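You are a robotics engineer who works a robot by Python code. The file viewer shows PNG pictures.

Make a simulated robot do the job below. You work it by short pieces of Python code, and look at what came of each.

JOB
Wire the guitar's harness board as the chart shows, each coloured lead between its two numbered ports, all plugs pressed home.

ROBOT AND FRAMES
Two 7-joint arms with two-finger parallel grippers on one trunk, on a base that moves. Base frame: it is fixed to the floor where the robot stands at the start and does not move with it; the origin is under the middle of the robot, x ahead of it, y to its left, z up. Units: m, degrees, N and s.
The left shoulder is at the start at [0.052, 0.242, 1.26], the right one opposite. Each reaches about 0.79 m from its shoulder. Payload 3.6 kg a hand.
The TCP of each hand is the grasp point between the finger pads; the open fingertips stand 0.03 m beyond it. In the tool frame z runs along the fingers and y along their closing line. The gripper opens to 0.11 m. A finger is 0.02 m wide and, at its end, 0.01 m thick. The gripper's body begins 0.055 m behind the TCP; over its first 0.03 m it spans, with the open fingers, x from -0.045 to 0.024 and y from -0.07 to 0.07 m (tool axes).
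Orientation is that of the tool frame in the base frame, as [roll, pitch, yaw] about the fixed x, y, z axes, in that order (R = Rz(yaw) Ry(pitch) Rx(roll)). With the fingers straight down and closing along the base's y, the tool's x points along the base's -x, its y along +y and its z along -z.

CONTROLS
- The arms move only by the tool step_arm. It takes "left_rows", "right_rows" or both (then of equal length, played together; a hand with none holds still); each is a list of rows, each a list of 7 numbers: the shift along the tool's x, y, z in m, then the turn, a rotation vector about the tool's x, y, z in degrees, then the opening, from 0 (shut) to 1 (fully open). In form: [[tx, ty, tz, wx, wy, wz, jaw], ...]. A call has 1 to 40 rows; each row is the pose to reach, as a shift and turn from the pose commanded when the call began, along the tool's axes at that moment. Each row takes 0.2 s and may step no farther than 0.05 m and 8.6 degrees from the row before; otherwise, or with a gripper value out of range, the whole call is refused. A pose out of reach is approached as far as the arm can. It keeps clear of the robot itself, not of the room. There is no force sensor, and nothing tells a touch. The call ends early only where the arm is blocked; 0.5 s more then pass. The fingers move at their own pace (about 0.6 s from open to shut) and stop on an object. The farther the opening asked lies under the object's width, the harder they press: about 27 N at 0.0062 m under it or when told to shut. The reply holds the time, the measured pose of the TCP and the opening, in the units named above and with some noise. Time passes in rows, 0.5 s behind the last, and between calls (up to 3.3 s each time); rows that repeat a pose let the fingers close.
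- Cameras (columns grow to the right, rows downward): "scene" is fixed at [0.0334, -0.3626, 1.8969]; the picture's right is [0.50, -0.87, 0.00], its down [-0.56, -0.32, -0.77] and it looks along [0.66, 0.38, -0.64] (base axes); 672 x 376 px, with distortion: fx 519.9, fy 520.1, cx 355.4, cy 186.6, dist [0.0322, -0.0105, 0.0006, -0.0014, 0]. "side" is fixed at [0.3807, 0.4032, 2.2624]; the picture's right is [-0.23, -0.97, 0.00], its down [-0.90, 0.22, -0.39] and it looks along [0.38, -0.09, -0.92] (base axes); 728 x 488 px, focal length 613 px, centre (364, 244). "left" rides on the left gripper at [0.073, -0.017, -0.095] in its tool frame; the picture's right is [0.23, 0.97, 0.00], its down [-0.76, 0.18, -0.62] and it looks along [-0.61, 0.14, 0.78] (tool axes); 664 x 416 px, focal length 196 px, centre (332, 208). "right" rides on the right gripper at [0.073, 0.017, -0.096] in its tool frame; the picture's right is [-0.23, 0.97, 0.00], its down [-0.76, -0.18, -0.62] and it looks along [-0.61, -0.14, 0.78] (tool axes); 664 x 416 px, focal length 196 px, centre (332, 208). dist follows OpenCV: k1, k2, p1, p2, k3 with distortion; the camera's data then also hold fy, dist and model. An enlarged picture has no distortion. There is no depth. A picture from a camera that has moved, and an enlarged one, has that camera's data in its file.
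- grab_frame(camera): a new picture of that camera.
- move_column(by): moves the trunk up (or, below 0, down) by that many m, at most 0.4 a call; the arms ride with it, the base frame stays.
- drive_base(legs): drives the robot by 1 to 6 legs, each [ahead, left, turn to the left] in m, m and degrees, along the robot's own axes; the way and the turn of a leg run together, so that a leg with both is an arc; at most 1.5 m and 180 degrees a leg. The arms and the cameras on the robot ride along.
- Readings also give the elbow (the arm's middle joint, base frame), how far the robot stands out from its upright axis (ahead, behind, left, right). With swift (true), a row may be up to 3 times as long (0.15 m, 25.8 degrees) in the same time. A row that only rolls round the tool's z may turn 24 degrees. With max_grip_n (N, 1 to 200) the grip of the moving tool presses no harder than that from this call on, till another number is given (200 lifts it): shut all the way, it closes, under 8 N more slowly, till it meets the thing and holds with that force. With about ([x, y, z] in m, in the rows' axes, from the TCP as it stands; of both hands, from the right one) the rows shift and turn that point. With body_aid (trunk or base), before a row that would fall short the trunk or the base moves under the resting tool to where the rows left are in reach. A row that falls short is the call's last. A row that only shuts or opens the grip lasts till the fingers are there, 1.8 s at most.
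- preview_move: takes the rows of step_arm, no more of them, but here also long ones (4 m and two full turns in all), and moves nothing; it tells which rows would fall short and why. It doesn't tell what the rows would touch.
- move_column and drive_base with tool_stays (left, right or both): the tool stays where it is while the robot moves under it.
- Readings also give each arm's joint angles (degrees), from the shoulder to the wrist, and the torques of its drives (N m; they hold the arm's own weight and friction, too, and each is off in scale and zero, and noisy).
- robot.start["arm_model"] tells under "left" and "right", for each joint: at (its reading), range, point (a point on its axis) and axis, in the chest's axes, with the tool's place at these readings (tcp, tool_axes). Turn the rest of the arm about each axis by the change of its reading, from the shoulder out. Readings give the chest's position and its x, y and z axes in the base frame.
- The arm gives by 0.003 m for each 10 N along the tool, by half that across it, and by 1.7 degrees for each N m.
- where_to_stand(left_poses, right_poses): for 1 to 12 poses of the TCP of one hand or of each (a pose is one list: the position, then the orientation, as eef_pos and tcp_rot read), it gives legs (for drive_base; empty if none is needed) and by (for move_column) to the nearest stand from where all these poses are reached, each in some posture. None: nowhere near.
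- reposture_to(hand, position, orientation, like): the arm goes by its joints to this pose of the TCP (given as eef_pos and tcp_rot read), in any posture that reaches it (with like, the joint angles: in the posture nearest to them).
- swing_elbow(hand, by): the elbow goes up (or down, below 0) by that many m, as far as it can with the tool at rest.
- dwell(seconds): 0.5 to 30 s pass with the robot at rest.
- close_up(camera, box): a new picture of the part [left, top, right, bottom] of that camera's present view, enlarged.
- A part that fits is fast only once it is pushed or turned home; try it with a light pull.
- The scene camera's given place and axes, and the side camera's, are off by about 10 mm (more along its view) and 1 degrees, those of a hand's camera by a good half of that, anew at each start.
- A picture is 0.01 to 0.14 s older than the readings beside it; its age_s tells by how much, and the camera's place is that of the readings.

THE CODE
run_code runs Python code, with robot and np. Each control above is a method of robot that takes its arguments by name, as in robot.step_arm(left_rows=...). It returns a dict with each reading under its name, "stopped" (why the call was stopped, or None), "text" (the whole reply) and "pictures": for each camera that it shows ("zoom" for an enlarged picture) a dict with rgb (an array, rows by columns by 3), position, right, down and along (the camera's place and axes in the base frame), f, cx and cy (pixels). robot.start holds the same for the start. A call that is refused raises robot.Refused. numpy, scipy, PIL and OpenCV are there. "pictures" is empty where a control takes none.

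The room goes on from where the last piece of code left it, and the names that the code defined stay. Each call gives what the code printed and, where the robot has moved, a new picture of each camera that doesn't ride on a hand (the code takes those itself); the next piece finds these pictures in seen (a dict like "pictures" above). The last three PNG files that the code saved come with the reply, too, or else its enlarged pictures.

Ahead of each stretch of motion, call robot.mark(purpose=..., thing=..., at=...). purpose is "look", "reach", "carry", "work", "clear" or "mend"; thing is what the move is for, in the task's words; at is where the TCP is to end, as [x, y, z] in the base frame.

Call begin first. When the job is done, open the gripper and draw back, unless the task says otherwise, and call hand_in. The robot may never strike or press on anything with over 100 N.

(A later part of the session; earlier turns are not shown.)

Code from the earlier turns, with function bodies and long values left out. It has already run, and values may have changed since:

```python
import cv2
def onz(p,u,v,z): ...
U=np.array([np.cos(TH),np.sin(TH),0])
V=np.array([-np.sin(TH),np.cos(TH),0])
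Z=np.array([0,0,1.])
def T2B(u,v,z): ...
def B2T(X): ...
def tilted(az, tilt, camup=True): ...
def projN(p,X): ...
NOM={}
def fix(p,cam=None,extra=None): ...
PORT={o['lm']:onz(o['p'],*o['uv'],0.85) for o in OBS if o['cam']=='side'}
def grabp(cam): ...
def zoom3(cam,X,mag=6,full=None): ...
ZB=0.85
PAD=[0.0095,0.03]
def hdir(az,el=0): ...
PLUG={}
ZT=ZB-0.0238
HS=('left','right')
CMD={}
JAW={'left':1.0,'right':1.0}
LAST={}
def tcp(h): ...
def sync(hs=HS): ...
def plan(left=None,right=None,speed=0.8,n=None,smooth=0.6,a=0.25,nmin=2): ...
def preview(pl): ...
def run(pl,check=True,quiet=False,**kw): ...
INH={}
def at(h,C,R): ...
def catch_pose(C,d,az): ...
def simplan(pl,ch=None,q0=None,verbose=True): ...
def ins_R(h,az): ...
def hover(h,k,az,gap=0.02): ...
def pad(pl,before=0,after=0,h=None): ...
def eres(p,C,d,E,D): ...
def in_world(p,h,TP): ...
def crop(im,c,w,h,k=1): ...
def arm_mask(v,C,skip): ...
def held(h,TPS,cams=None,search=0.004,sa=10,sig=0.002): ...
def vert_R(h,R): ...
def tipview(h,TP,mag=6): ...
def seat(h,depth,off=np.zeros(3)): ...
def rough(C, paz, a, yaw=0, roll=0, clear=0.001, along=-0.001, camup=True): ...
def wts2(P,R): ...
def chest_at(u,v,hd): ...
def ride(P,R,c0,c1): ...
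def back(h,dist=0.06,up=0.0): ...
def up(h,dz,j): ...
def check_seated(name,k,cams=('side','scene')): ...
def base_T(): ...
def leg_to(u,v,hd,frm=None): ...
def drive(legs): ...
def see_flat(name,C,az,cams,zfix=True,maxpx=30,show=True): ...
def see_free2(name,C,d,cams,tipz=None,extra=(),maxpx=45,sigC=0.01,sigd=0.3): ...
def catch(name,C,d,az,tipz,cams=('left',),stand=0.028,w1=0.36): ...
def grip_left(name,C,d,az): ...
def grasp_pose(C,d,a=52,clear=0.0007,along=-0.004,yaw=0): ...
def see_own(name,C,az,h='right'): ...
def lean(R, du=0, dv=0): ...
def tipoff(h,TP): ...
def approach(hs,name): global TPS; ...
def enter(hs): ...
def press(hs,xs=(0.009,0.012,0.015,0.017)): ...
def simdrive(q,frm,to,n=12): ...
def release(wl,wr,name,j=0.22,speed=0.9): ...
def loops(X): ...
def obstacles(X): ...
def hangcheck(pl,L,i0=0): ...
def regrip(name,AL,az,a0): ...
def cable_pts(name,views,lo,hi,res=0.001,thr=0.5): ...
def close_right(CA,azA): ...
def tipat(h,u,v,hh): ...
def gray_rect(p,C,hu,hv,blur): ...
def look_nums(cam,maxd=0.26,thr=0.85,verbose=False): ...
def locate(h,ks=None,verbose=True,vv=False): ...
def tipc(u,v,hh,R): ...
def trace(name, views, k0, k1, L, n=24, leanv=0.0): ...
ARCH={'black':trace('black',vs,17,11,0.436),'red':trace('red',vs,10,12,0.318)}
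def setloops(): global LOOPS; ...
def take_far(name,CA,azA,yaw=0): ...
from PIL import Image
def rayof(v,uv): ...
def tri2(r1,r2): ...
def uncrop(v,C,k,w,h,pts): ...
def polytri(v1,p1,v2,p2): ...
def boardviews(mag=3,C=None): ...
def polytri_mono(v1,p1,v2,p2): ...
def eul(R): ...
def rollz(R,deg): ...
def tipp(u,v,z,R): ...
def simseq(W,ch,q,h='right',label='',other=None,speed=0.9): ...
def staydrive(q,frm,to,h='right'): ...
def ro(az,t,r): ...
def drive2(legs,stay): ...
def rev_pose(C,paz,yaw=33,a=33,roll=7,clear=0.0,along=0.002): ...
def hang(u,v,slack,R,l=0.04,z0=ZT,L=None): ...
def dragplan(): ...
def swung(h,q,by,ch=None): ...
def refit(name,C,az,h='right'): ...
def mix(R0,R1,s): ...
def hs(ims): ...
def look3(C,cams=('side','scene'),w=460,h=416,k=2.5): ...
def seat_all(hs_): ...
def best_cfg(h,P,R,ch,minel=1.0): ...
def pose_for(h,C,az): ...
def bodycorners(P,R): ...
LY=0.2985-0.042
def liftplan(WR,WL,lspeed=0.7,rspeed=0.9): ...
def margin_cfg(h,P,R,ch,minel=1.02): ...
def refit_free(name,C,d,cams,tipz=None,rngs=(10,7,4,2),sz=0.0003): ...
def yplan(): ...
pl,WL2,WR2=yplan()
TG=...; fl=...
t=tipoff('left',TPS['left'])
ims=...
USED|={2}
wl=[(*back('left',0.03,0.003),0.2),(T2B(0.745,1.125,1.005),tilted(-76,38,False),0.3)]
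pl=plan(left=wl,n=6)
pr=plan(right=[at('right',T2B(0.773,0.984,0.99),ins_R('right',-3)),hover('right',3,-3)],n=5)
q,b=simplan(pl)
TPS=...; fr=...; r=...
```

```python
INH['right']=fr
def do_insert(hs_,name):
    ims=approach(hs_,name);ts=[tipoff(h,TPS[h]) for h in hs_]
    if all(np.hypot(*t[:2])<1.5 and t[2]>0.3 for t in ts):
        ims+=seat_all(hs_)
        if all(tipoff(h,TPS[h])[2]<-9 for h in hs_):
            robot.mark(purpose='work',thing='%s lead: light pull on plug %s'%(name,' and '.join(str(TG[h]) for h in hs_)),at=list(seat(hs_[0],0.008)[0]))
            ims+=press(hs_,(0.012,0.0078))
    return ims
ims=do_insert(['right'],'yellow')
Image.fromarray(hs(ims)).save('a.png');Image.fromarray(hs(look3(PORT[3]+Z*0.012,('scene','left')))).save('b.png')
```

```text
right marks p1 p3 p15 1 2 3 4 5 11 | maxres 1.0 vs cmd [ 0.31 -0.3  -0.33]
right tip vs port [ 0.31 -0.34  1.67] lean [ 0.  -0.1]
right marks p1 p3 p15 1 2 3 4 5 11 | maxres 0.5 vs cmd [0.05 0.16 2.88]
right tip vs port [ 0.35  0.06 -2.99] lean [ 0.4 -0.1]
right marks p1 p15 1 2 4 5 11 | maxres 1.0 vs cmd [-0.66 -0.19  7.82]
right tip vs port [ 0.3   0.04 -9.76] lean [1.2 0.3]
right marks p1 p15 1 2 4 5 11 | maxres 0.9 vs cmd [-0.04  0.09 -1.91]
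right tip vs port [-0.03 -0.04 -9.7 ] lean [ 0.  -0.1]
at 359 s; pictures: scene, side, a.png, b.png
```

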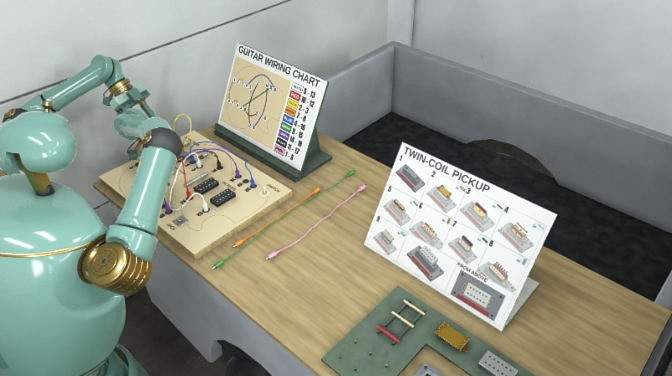

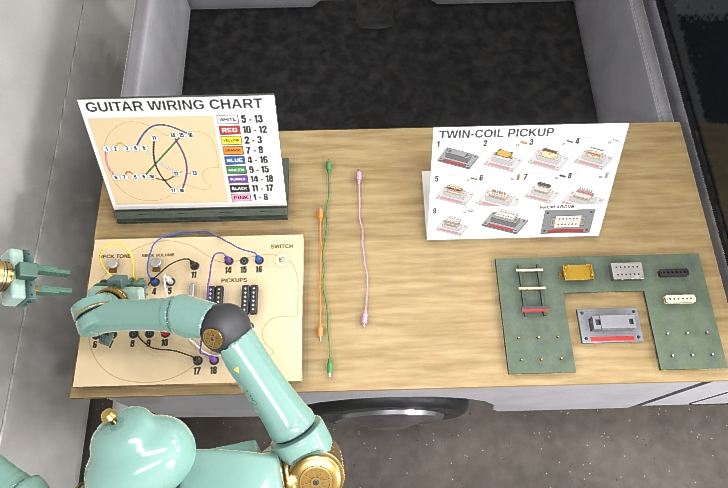

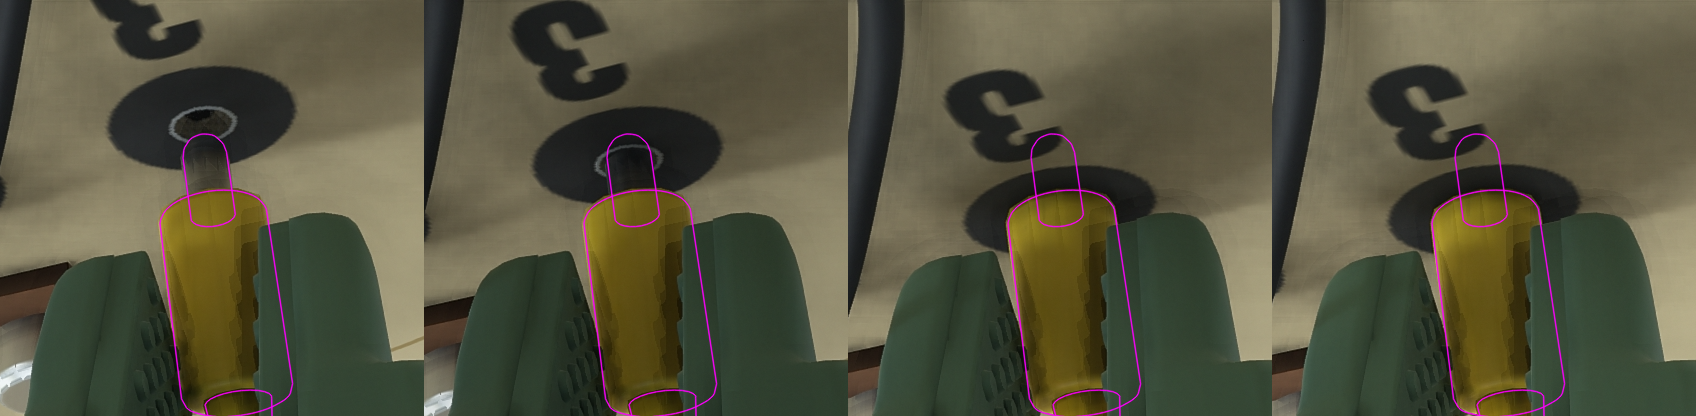

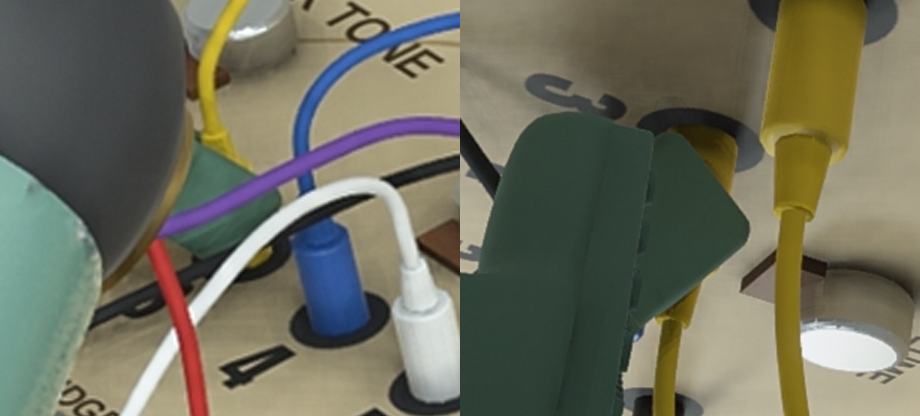

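```python
USED|={3}
CG=PLUG['green','far'][:3].copy();azG=PLUG['green','far'][3]
CG,azG,ims=see_flat('green',CG,azG,['side','scene'])
Pg,Rg=grasp_pose(CG,hdir(azG))
wr=[(*back('right',0.035,0.004),0.2),(T2B(0.715,0.975,1.115),tilted(8,42,False),0.22),(T2B(0.76,0.80,1.16),tilted(45,50,False),0.24),(T2B(0.90,0.62,1.10),rollz(tilted(30,54),75),0.26),(T2B(1.02,0.545,1.0),rollz(tilted(4,53),12),0.26),(Pg+Z*0.028,Rg,0.26,1.2)]
pl=plan(right=wr,speed=0.97);q,b=simplan(pl);print(preview(pl))
print([ (k,round(float(min(obstacles(bodycorners(P,R))[k].min() for P,R,j in pl['right'])),3)) for k in('chart','loops')])
```

```text
green flat [1.0807 0.5395 0.8841] az,el [ 0.3 -0. ] [98, 92] 0.28
rows 38 {'r arm-board': (0.095, 'wrist', 37), 'r-chart': (0.028, 'body', 37), 'r-loops': (0.007, 'finger', 0), 'arms': (0.051, 'finger', 'body', 0)}
   right [ 106   37  -82   52   73  -56 -131] err 0.0002 margin (7, 2) elbow [0.64 0.44 1.03]
every row is in reach
[('chart', 0.025), ('loops', 0.014)]
at 359 s; pictures: scene, side, 2421_zoom.png, 2423_zoom.png
```

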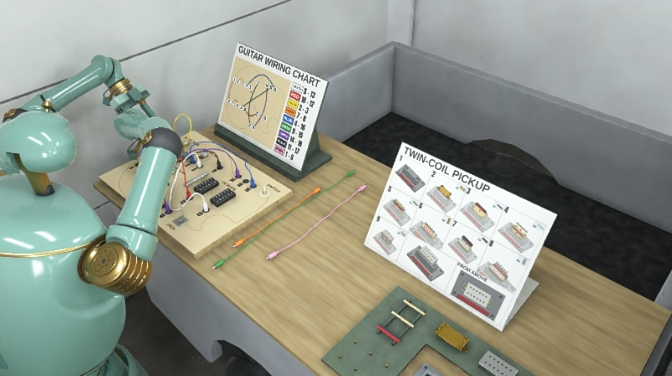

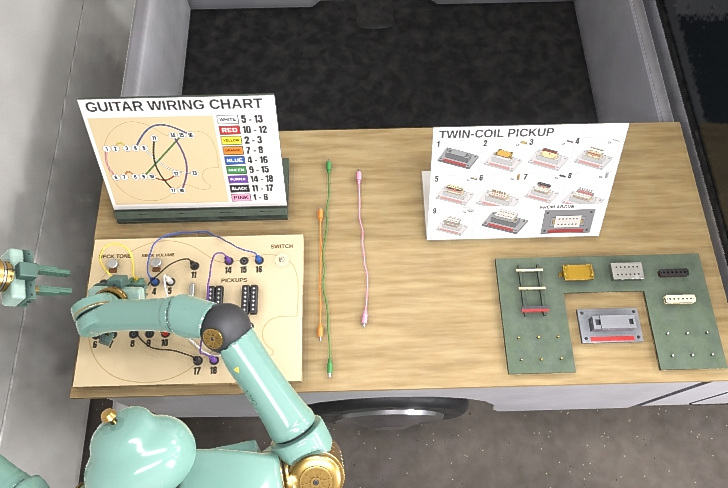

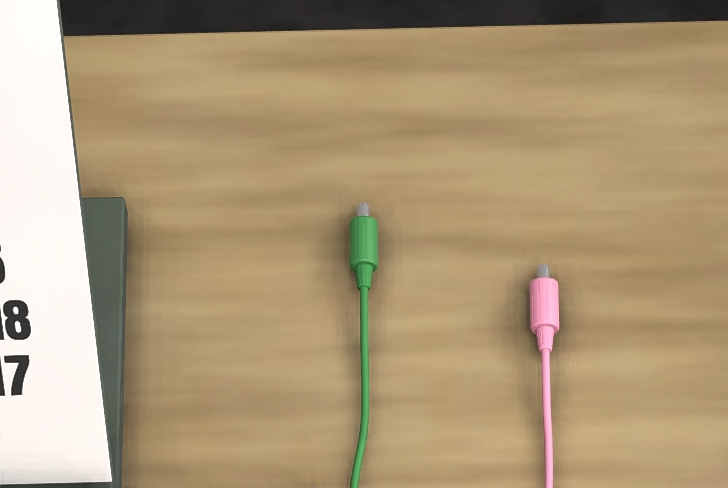

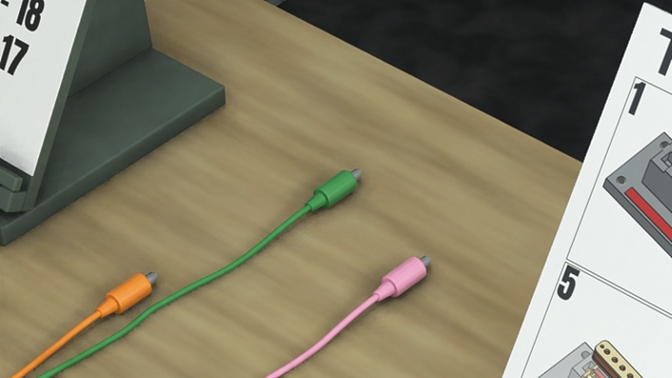

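```python
r=release(None,wr,'yellow',j=0.19,speed=0.97)
CA,azA,im=see_own('green',CG,azG)
ims=check_seated('yellow',2)+check_seated('yellow',3)
Image.fromarray(hs(ims)).save('a.png');Image.fromarray(hs([im,grabp('right')['rgb']])).save('c.png')
BV=boardviews(3.2,T2B(0.70,0.92,0.96));Image.fromarray(np.vstack([cv2.resize(v['rgb'],(1200,int(1200*v['rgb'].shape[0]/v['rgb'].shape[1])),interpolation=cv2.INTER_CUBIC) for v in BV])).save('b.png')
```

```text
right [1.0603 0.5395 0.9326] (np.float64(0.2), np.float64(51.8)) w 0.0282 dev [0.3 0.  0.4] mm 0.22 deg q [ 105   37  -79   53   72  -58 -131] el [0.64 0.44 1.03]
green lying [1.0822 0.5382 0.8841] shift [ 1.5 -1.4  0. ] az 0.2 grow 0.1 [103] 0.21
yellow 2 proud mm 0.22 lean [-0.8 -0.7] [66, 72] 0.19
yellow 3 proud mm 0.12 lean [-1.4 -0.3] [66, 45] 0.18
at 367 s; pictures: scene, side, a.png, c.png, b.png
```

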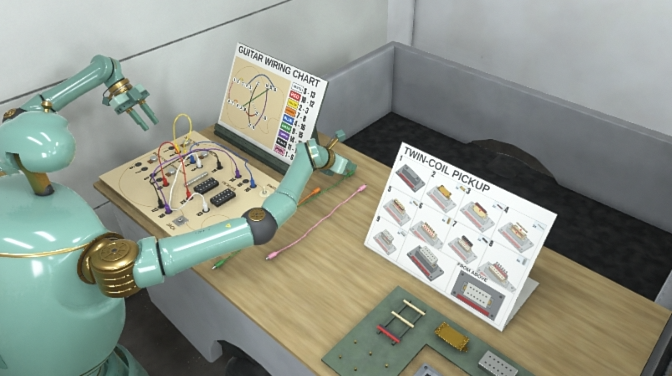

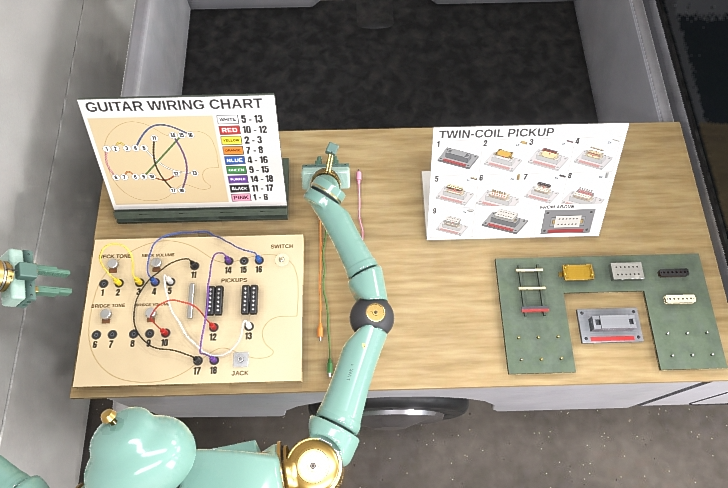

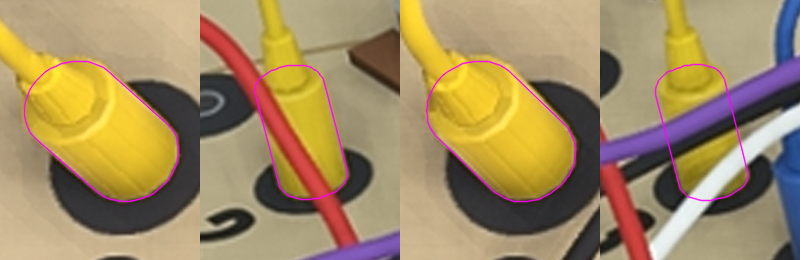

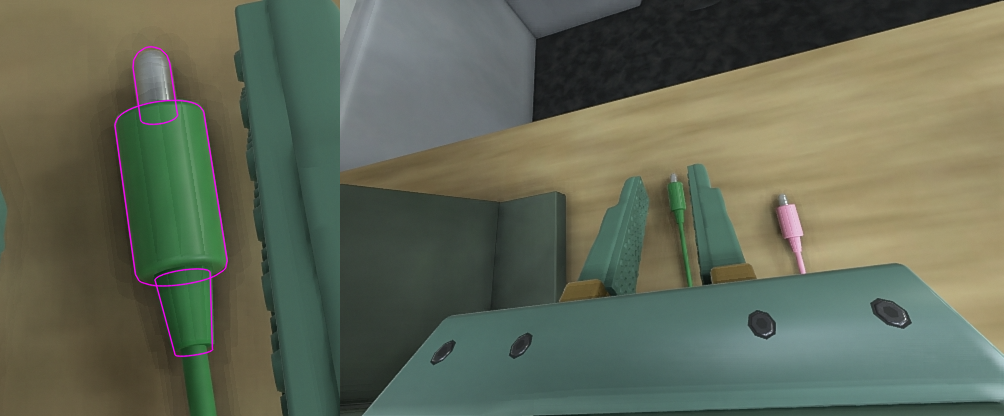

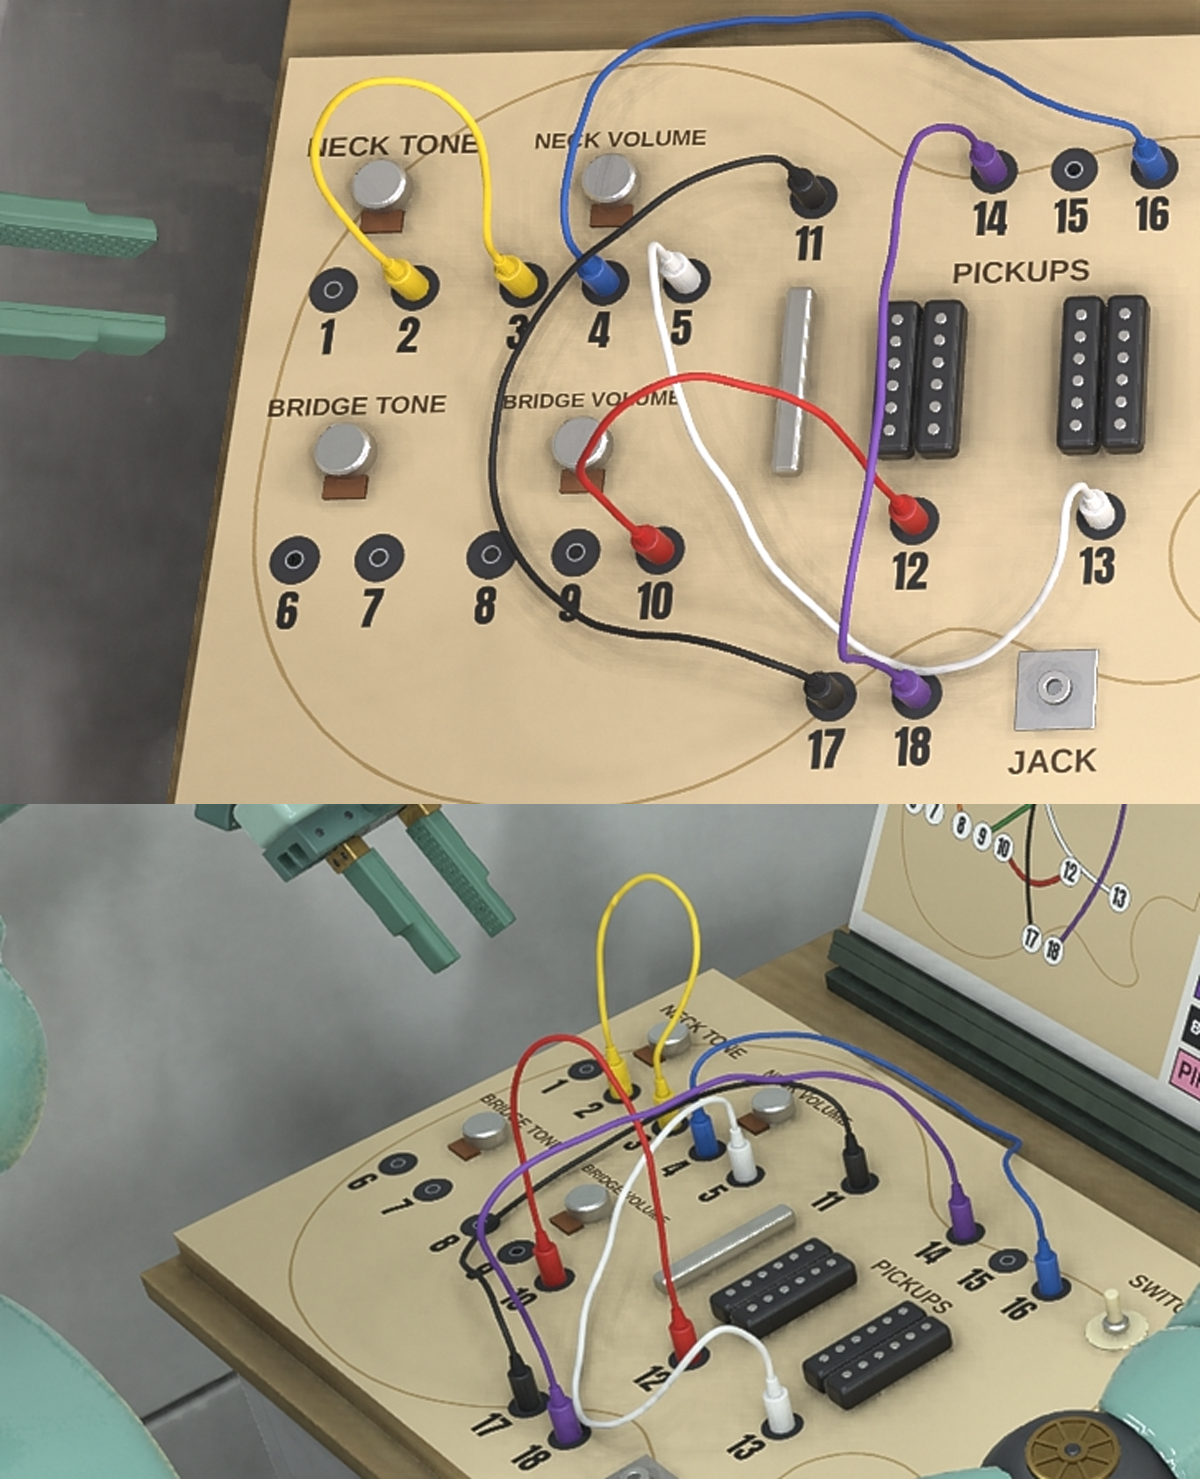

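```python
ARCH['yellow']=trace('yellow',BV,2,3,LY);setloops()
robot.mark(purpose='reach',thing='green lead',at=list(Pg))
r=take_far('green',CA,azA)
TPS={h:tcp(h) for h in HS};fr,i2=held('right',TPS,cams=['right']);INH['right']=fr;sync()
LG=np.linalg.norm(PLUG['green','far'][:3]-PLUG['green','near'][:3])-0.042;print(LG,B2T(PLUG['green','near'][:3]))
WR=[at('right',T2B(1.055,0.535,1.0),tilted(0,58)),at('right',T2B(0.965,0.54,1.195),tilted(8,76)),at('right',T2B(0.81,0.555,1.34),tilted(22,98)),(*hang(0.622,0.566,0.006,tilted(38,108),L=LG),0.,1.4)]
WL=[(T2B(0.67,1.07,1.13),tilted(-68,46,False),0.36),(T2B(0.60,0.83,1.16),tilted(-72,44,False),0.4),(T2B(0.585,0.66,1.03),tilted(-80,38,False),0.4)]
pl=liftplan(WR,WL,lspeed=0.8);q,b=simplan(pl);hangcheck(pl,0.5);print(preview(pl))
B0=PLUG['green','near'][:3];print(np.round([np.linalg.norm(P+R@INH['right'][0]-B0) for P,R,j in pl['right']],2))
save=dict(CMD);CMD['left']=WL[-1][:2];q0=dict(LAST);q0.update(q);simplan(plan(left=[catch_pose(T2B(0.59,0.555,ZT+.021),-Z,-80)]),q0=q0);CMD.update(save)
Image.fromarray(hs([i2[0],grabp('right')['rgb']])).save('a.png')
```

```text
yellow cost 11 [[0.778, 1.029, 0.978], [0.796, 1.029, 1.016], [0.81, 1.016, 1.033], [0.816, 0.996, 1.034], [0.816, 0.979, 1.021], [0.807, 0.972, 0.997], [0.79, 0.975, 0.971], [0.774, 0.979, 0.942]]
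right [1.0599 0.5383 0.9041] (np.float64(0.3), np.float64(52.1)) w 0.0104 dev [-1.6  0.2  0.3] mm 0.28 deg q [ 102   37  -80   52   69  -54 -130] el [0.64 0.44 1.01]
right held: own view [ 0.92 -0.23] 37.8 all [ 0.92 -0.23] 37.8 c [-2.7 -0.  29.4] ['right'] [65] rms 1.0 sd [0.1  0.48] 1.1
0.4736530523144063 [0.5659 0.5401 0.884 ]
rows 23 {'l-wall': (0.063, 'upper', 7), 'l-loops': (0.008, 'finger', 16), 'r arm-table': (0.08, 'wrist', 0), 'r arm-board': (0.072, 'wrist', 0), 'r-chart': (0.028, 'body', 0)}
   right [ 141   76  -49  122   98  -61 -121] err 0.0001 margin (22, 4) elbow [0.47 0.28 1.11]
   left [129   1 -83 102 121 -65  33] err 0.0001 margin (7, 5) elbow [0.55 1.06 1.16]
   plug distance [0.67 0.67 0.66 0.66 0.65 0.64 0.62 0.61 0.59 0.55 0.51 0.48 0.44 0.41
 0.38 0.36 0.36 0.36 0.37 0.38 0.39 0.4  0.4 ]
lead to right arm [1.   1.   1.   1.   1.   1.   0.43 0.35 0.3  0.25 0.25 0.21 0.21 0.15
 0.15 0.15 0.15 0.15 0.15 0.15 0.15 0.14 0.14]
every row is in reach
[0.52 0.51 0.51 0.51 0.5  0.5  0.49 0.49 0.5  0.5  0.5  0.5  0.5  0.51
 0.51 0.51 0.51 0.52 0.52 0.52 0.52 0.53 0.53]
rows 5 {'l-loops': (-0.018, 'fore', 4)}
   left [120 -15 -93  91 103 -55  36] err 0.0 margin (8, 2) elbow [0.57 0.98 1.1 ]
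at 369 s; pictures: scene, side, a.png
```

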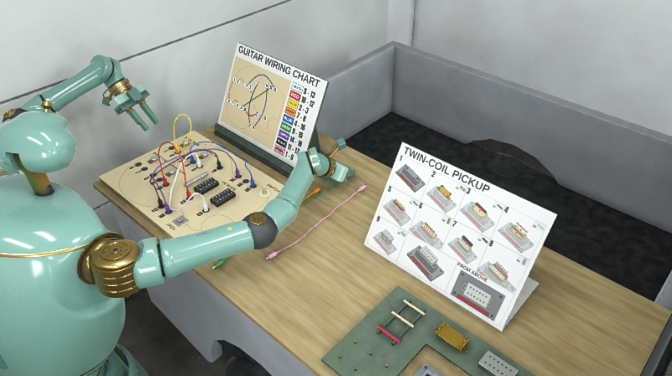

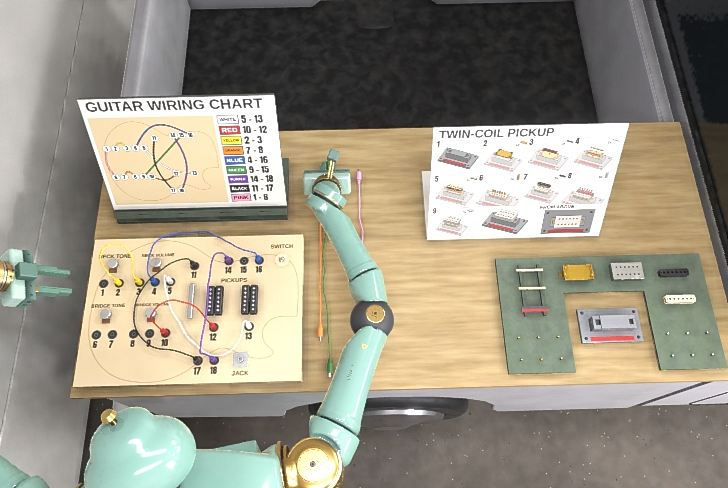

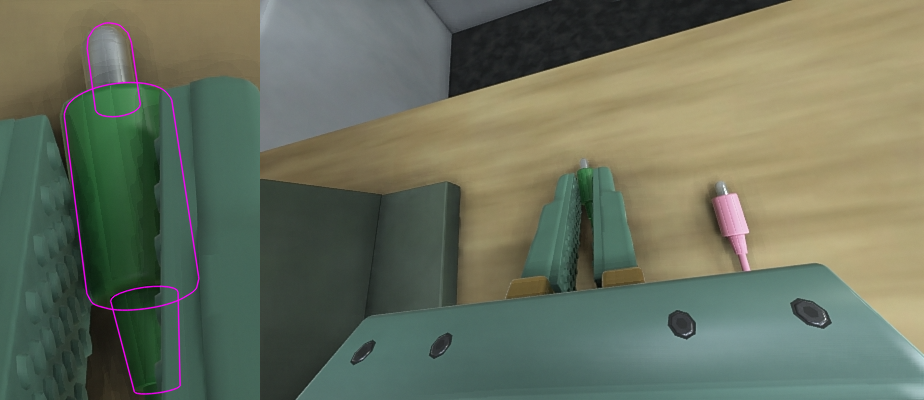

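```python
WL=[(T2B(0.67,1.07,1.13),tilted(-68,46,False),0.36),(T2B(0.595,0.785,1.165),tilted(-74,44,False),0.4),(T2B(0.585,0.655,1.03),tilted(-80,38,False),0.4)]
pl=liftplan(WR,WL,lspeed=0.8);q,b=simplan(pl)
robot.mark(purpose='carry',thing='green lead: bring its hanging plug to the left hand',at=list(WR[-1][0]))
r=run(pl)
C=T2B(0.585,0.555,ZT+0.02);pz=zoom3('left',C,3);Image.fromarray(pz['rgb']).save('a.png')
Image.fromarray(hs([fix(zoom3(c,C,6))['rgb'] for c in('side','scene')])).save('b.png')
```

```text
rows 23 {'l-wall': (0.063, 'upper', 6), 'l-loops': (0.016, 'cam', 20), 'r arm-table': (0.08, 'wrist', 0), 'r arm-board': (0.072, 'wrist', 0), 'r-chart': (0.028, 'body', 0)}
   right [ 141   76  -49  122   98  -61 -121] err 0.0001 margin (22, 4) elbow [0.47 0.28 1.11]
   left [130   1 -83 101 121 -65  33] err 0.0001 margin (7, 5) elbow [0.55 1.06 1.16]
   plug distance [0.67 0.67 0.66 0.66 0.65 0.64 0.62 0.6  0.57 0.53 0.49 0.46 0.42 0.39
 0.36 0.34 0.34 0.35 0.36 0.38 0.39 0.4  0.4 ]
right [0.6215 0.5641 1.397 ] (np.float64(38.2), np.float64(108.2)) w 0.0103 dev [2.7 0.6 0.3] mm 0.30 deg q [ 143   76  -51  121   98  -60 -121] el [0.47 0.28 1.11]
left [0.5847 0.6535 1.03  ] (np.float64(-80.2), np.float64(38.0)) w 0.0442 dev [-0.3 -1.5  0. ] mm 0.17 deg q [130   0 -83 101 121 -65  34] el [0.55 1.06 1.16]
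at 374 s; pictures: scene, side, a.png, b.png
```

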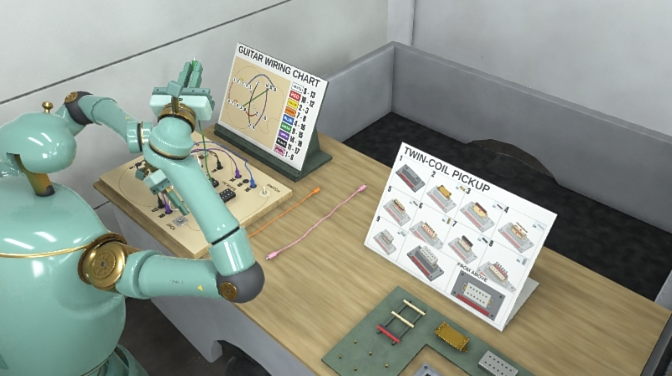

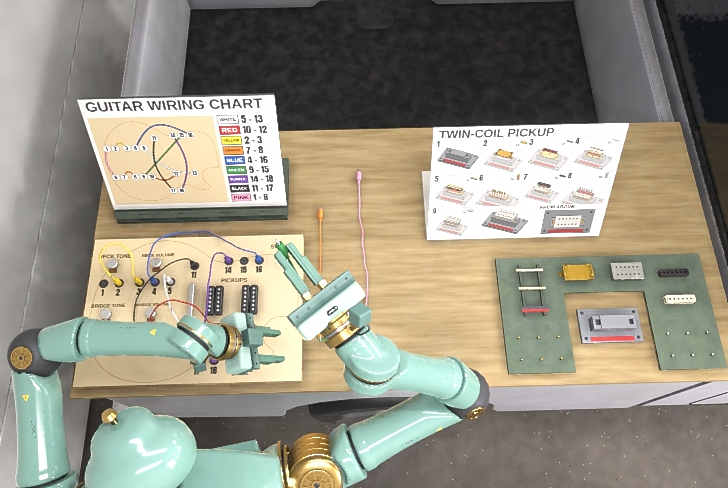

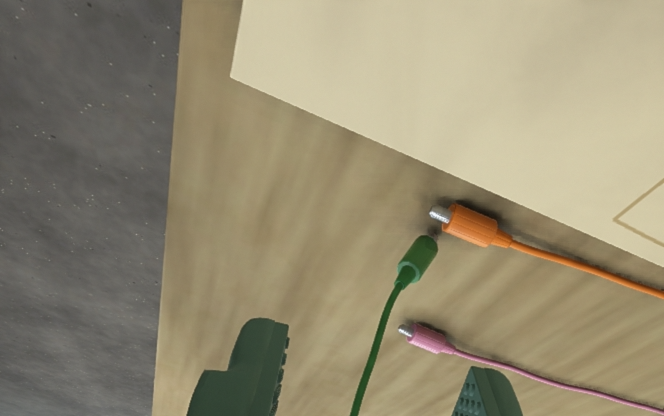

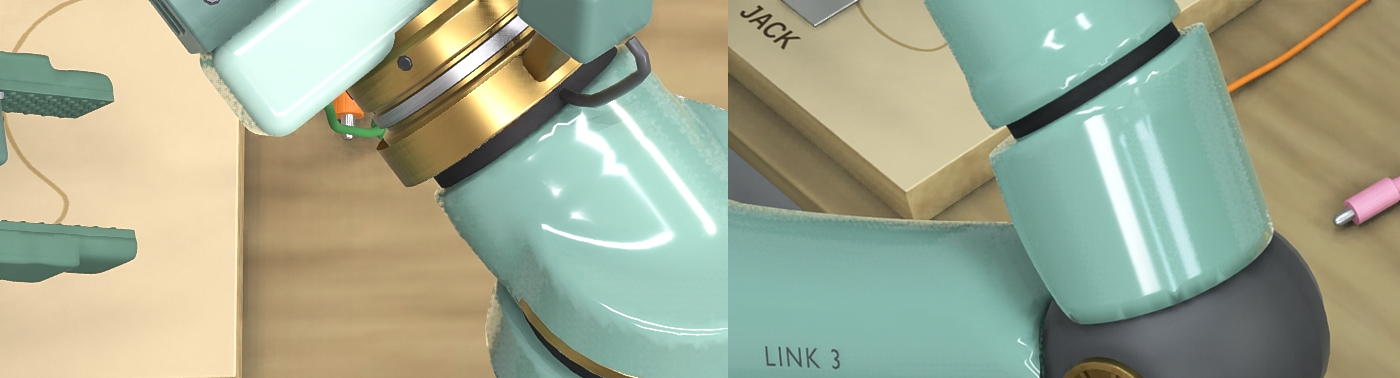

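```python
C=T2B(0.63,0.55,ZT+0.02);pz=zoom3('left',C,6);v=fix(pz);Image.fromarray(cv2.resize(pz['rgb'],None,fx=1.6,fy=1.6,interpolation=cv2.INTER_CUBIC)).save('a.png')
print(projN(v,PLUG['orange','near'][:3])*1.6,pz.get('age_s'))
```

```text
[693.9713 247.4993] 0.099
at 374 s; pictures: a.png
```

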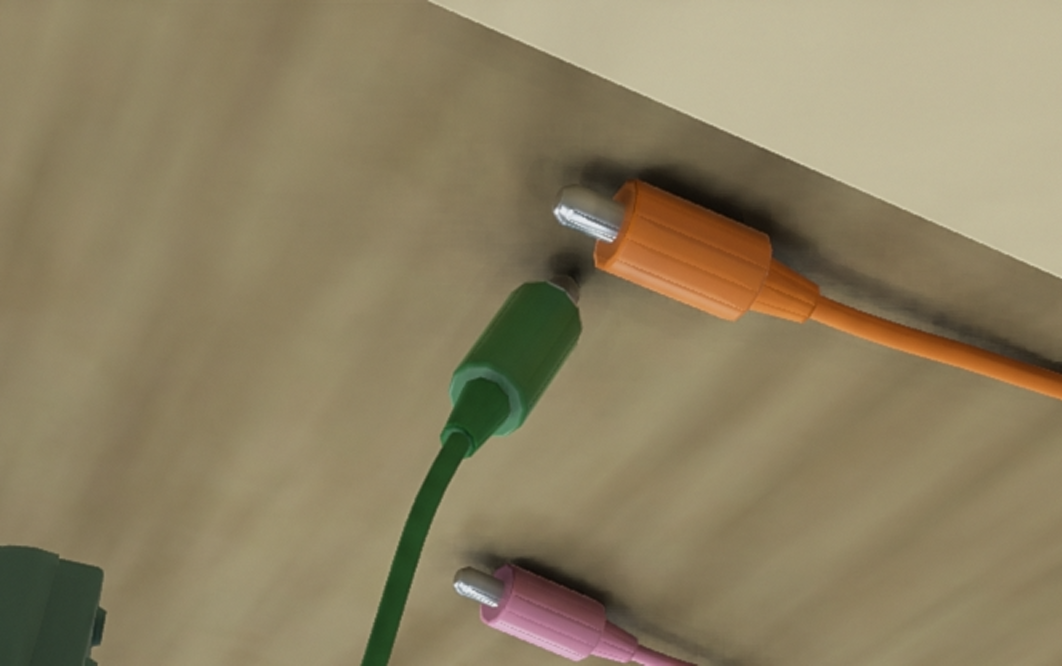

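```python
tip=onz(v,568/1.6,280/1.6,ZT);print(B2T(tip))
d0=-Z+U*0.3-V*0.15;d0/=np.linalg.norm(d0)
CB,dB,ims=see_free2('green',tip-d0*.02,d0,['left'],tipz=ZT,maxpx=20)
CB,dB,ims2=refit_free('green',CB,dB,['left'],tipz=ZT,rngs=(7,4,2))
Image.fromarray(hs(ims+ims2)).resize((1040,800)).save('a.png')
for az in(-80,-95):
    Pc,Rc=catch_pose(CB,dB,az)
    pts=np.array([B2T(Pc+Rc@[x,y,z]) for x in(-.0097,.0097) for y in(-.024,.024) for z in(PAD[1],0.01,-0.02)]);print(az,np.round(pts[np.argsort(pts[:,2])[:4]]-[0,0,ZT],3).tolist(),'cam',B2T(Pc+Rc@NOM['left'][0]));simplan(plan(left=[(Pc,Rc,0.26)]))
```

```text
[0.6391 0.5389 0.8781]
green free [0.6313 0.5422 0.8971] lean u,v [ 24.2 -12.5] grow 0.02 [28] 0.31
   refined [0.6312 0.5422 0.8972] lean [ 23.8 -11.6] [82] 0.2 sd [0.1 0.4 0.3] [0.3 0.6]
   refit [0.6312 0.5421 0.8972] lean [ 23.8 -11.5] [82] 0.21 tip h -0.0001
-80 [[0.611, 0.543, 0.002], [0.604, 0.557, 0.012], [0.609, 0.531, 0.016], [0.655, 0.553, 0.019]] cam [0.5791 0.6767 0.904 ]
rows 6 {'l arm-table': (0.074, 'wrist', 5), 'l arm-board': (0.051, 'wrist', 5), 'l-loops': (-0.019, 'fore', 5)}
   left [114 -13 -97  98  58 -50  53] err 0.0 margin (10, 2) elbow [0.57 0.99 1.06]
-95 [[0.613, 0.549, 0.001], [0.609, 0.563, 0.013], [0.607, 0.537, 0.014], [0.657, 0.547, 0.021]] cam [0.6111 0.6838 0.9167]
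rows 6 {'l arm-table': (0.088, 'wrist', 5), 'l arm-board': (0.064, 'wrist', 5), 'l-loops': (-0.024, 'fore', 3)}
   left [111 -12 -93  93  77 -46  17] err 0.0 margin (11, 2) elbow [0.57 0.99 1.05]
at 374 s; pictures: a.png
```

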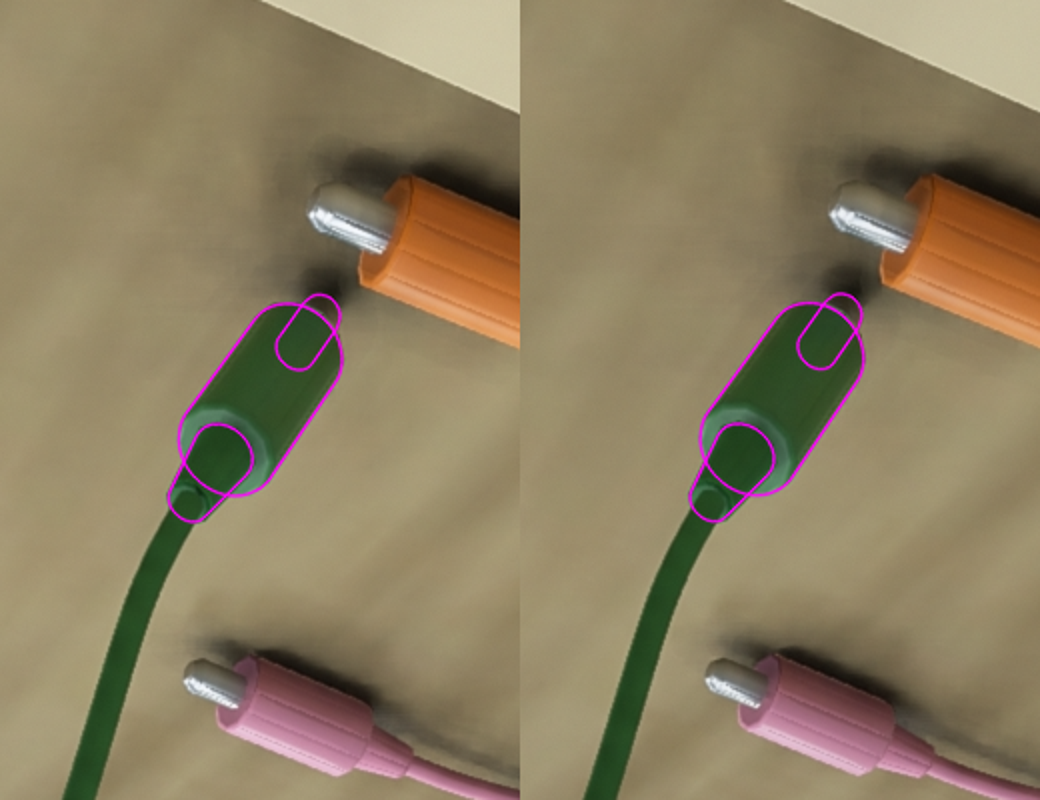

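```python
Cp=T2B(0.633,0.538,ZT+0.021);dp=-Z+U*0.12;dp/=np.linalg.norm(dp)
Pc,Rc=catch_pose(Cp,dp,-82)
pl=plan(left=[(Pc-Rc[:,2]*0.034-hdir(np.radians(-82))*0.014,Rc,0.36)],right=[(CMD['right'][0]+Z*0.004-V*0.03+U*0.006,CMD['right'][1])],n=6);q,b=simplan(pl)
robot.mark(purpose='reach',thing='green lead, hanging plug',at=list(Pc))
r=run(pl)
pz=zoom3('left',Cp,3);Image.fromarray(pz['rgb']).save('a.png')
```

```text
rows 6 {'l-loops': (-0.005, 'fore', 5)}
   left [121 -12 -91  91 104 -58  29] err 0.0001 margin (11, 2) elbow [0.57 0.99 1.1 ]
   right [ 142   79  -50  117  104  -59 -129] err 0.0001 margin (23, 4) elbow [0.46 0.27 1.1 ]
   plug distance [0.41 0.42 0.44 0.46 0.48 0.48]
left [0.6197 0.59   0.9448] (np.float64(-74.0), np.float64(39.4)) w 0.0401 dev [-0.3 -0.1 -1.3] mm 0.28 deg q [122 -12 -91  91 104 -57  29] el [0.56 1.   1.11]
right [0.6251 0.5329 1.4011] (np.float64(38.1), np.float64(108.0)) w 0.0103 dev [ 0.2 -0.6  0.4] mm 0.22 deg q [ 142   78  -49  117  104  -59 -130] el [0.46 0.27 1.1 ]
at 376 s; pictures: scene, side, a.png
```

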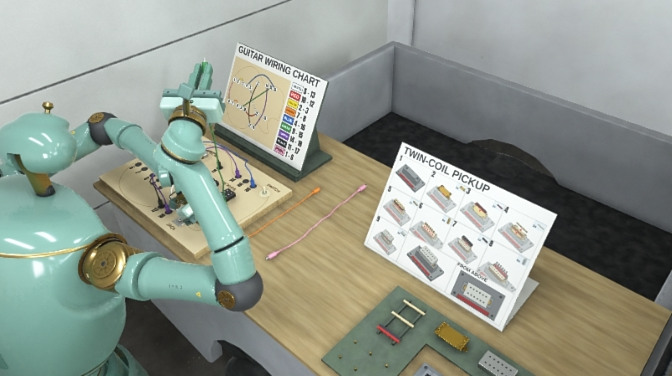

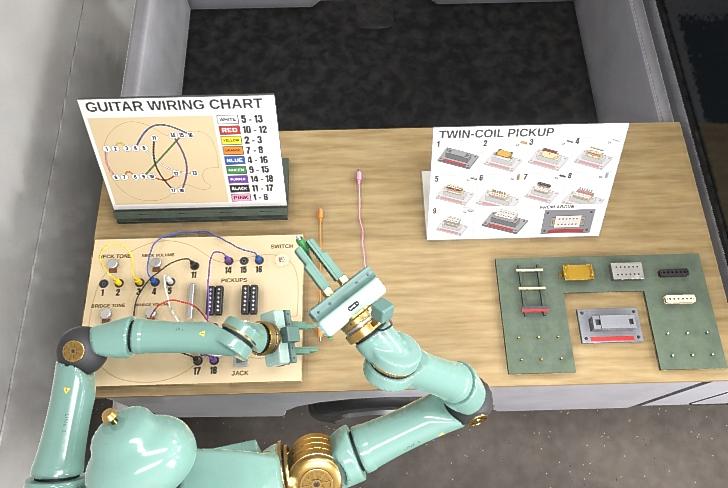

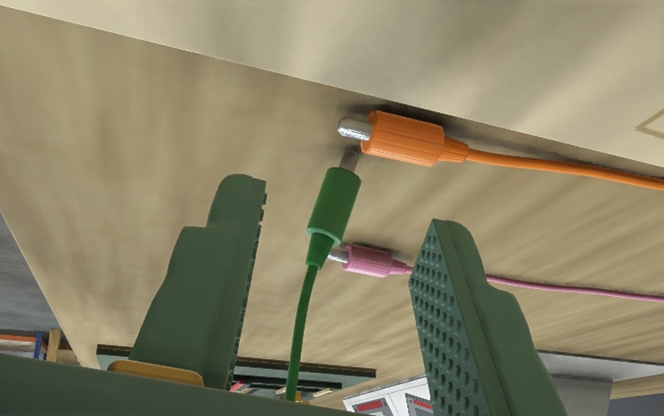

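```python
pz=zoom3('left',Cp,3);v=fix(pz);tip=onz(v,353,152,ZT);print(B2T(tip))
d0=-Z+U*0.3;d0/=np.linalg.norm(d0)
CB,dB,ims=refit_free('green',tip-d0*.0205,d0,['left'],tipz=ZT,rngs=(14,10,7,4,2))
Image.fromarray(hs(ims+[pz['rgb']])).save('a.png')
def catch_check(CB,dB,azs):
    for az in azs:
        Pc,Rc=catch_pose(CB,dB,az)
        pts=np.array([B2T(Pc+Rc@[x,y,z]) for x in(-.0097,.0097) for y in(-.024,.024) for z in(PAD[1],0.01,-0.02)]);print(az,np.round(pts[np.argsort(pts[:,2])[:3]]-[0,0,ZT],3).tolist(),'cam above board',np.round(B2T(Pc+Rc@NOM['left'][0])-[0,0,ZB],3),'body',round(bodycorners(Pc,Rc)[:,2].min()-ZB,3));simplan(plan(left=[(Pc,Rc,0.26)]))
catch_check(CB,dB,(-82,-95))
```

```text
[0.6396 0.5378 0.8781]
   refit [0.6344 0.5351 0.8975] lean [13.6 13. ] [109] 0.73 tip h -0.0006
-82 [[0.612, 0.542, 0.008], [0.612, 0.524, 0.016], [0.658, 0.547, 0.02]] cam above board [0.585 0.652 0.065] body 0.038
rows 3 {'l-loops': (-0.014, 'fore', 2)}
   left [116 -22 -86  77  98 -78  33] err 0.0407 margin (1, 2) elbow [0.56 0.94 1.07]
-95 [[0.613, 0.547, 0.009], [0.61, 0.529, 0.017], [0.66, 0.541, 0.019]] cam above board [0.614 0.656 0.073] body 0.045
rows 4 {'l-loops': (-0.02, 'fore', 3)}
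   left [115 -22 -85  71 107 -78  15] err 0.0526 margin (1, 2) elbow [0.56 0.94 1.07]
at 376 s; pictures: a.png
```

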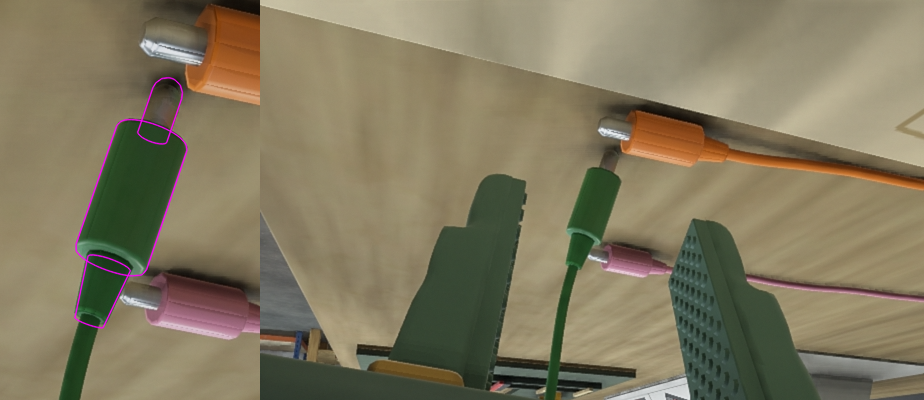

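```python
out=[]
for lv in(-0.2,0,0.15):
    d0=-Z+U*0.25+V*lv;d0/=np.linalg.norm(d0)
    out.append(refit_free('green',tip-d0*.0205,d0,['left'],tipz=ZT,rngs=(8,5,3,2)))
pz=zoom3('left',CB,6);Image.fromarray(hs([o[2][0] for o in out]+[crop(pz['rgb'],projN(fix(pz),CB),260,400)])).resize((1560,600)).save('a.png')
Image.fromarray(hs([fix(zoom3(c,CB,6))['rgb'] for c in('side','scene')])).save('b.png')
```

```text
refit [0.6339 0.5408 0.8986] lean [13.5 -3.4] [43] 0.93 tip h 0.0
   refit [0.6342 0.536  0.8979] lean [15.3  4.3] [105] 0.6 tip h -0.0005
   refit [0.6342 0.536  0.8979] lean [15.2  4.3] [106] 0.61 tip h -0.0005
at 376 s; pictures: a.png, b.png
```

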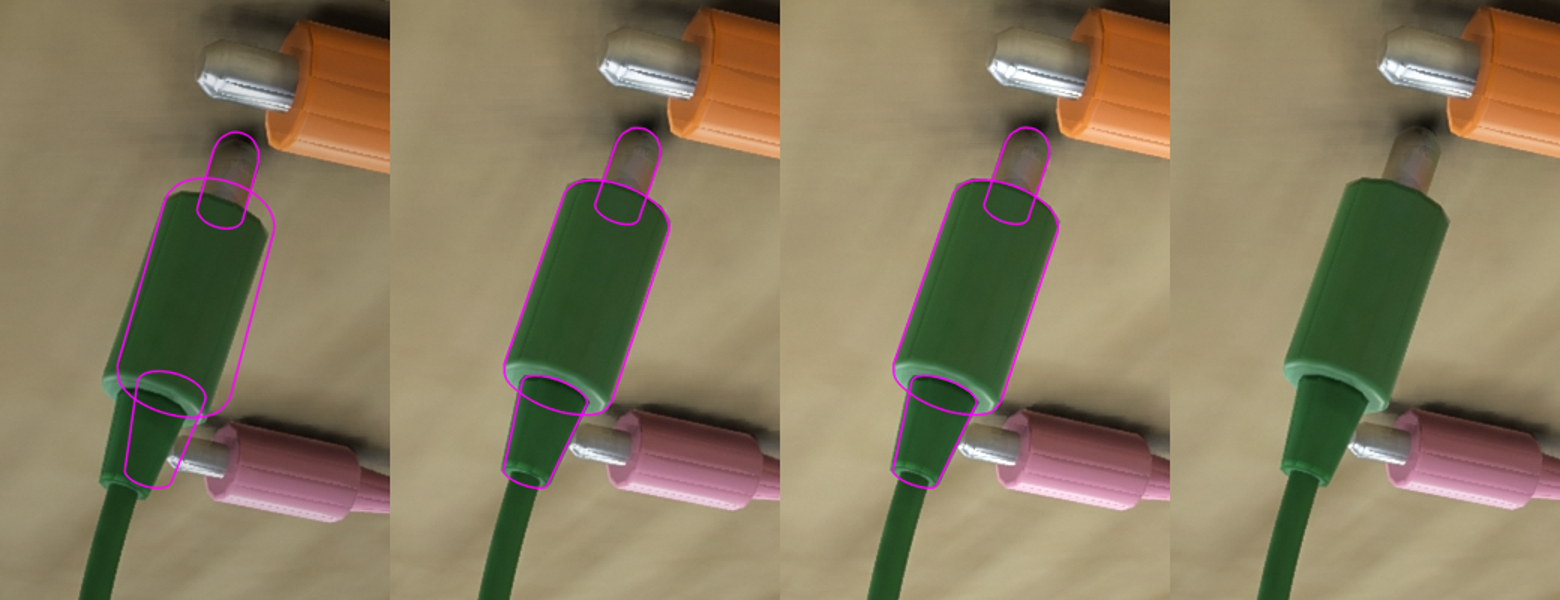

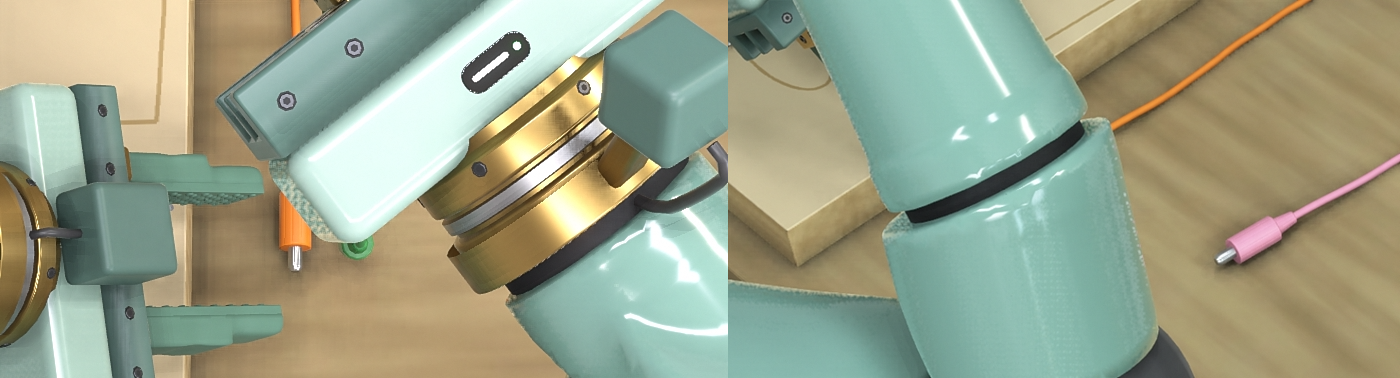

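```python
CB,dB=out[1][:2]
dG=-Z+U*np.tan(np.radians(11))+V*np.tan(np.radians(3));dG/=np.linalg.norm(dG)
catch_check(CB,dG,(-82,-90))
Pc,Rc=catch_pose(CB,dG,-84);t=preview(plan(left=[(Pc,Rc,0.26)],n=4));print(t)
if 'would' not in t:
    r=grip_left('green',CB,dG,-84)
    TPS={h:tcp(h) for h in HS};fl,i1=held('left',TPS,cams=['left','side'])
    Image.fromarray(hs(i1[:2]+[grabp('left')['rgb']])).save('a.png')
```

```text
-82 [[0.611, 0.541, 0.008], [0.658, 0.547, 0.017], [0.611, 0.525, 0.019]] cam above board [0.589 0.664 0.046] body 0.033
rows 2 {'l-loops': (-0.018, 'fore', 1)}
   left [121 -20 -94  82 100 -57  28] err 0.0 margin (3, 2) elbow [0.56 0.95 1.1 ]
-90 [[0.612, 0.544, 0.008], [0.659, 0.544, 0.017], [0.61, 0.528, 0.019]] cam above board [0.607 0.667 0.05 ] body 0.035
rows 2 {'l-loops': (-0.026, 'fore', 1)}
   left [118 -20 -92  78 107 -60  14] err 0.0 margin (3, 2) elbow [0.56 0.95 1.08]
every row is in reach
left [0.6269 0.5526 0.9204] (np.float64(-68.9), np.float64(37.9)) w 0.0111 dev [-1.4  0.   1.2] mm 0.34 deg q [121 -20 -94  81 102 -58  25] el [0.56 0.95 1.1 ]
left held: own view [1.74 0.19] 43.2 all [1.74 0.19] 43.2 c [ 0.5  0.  28.6] ['left'] [70] rms 0.93 sd [0.11 0.54] 1.3
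at 378 s; pictures: scene, side, a.png
```

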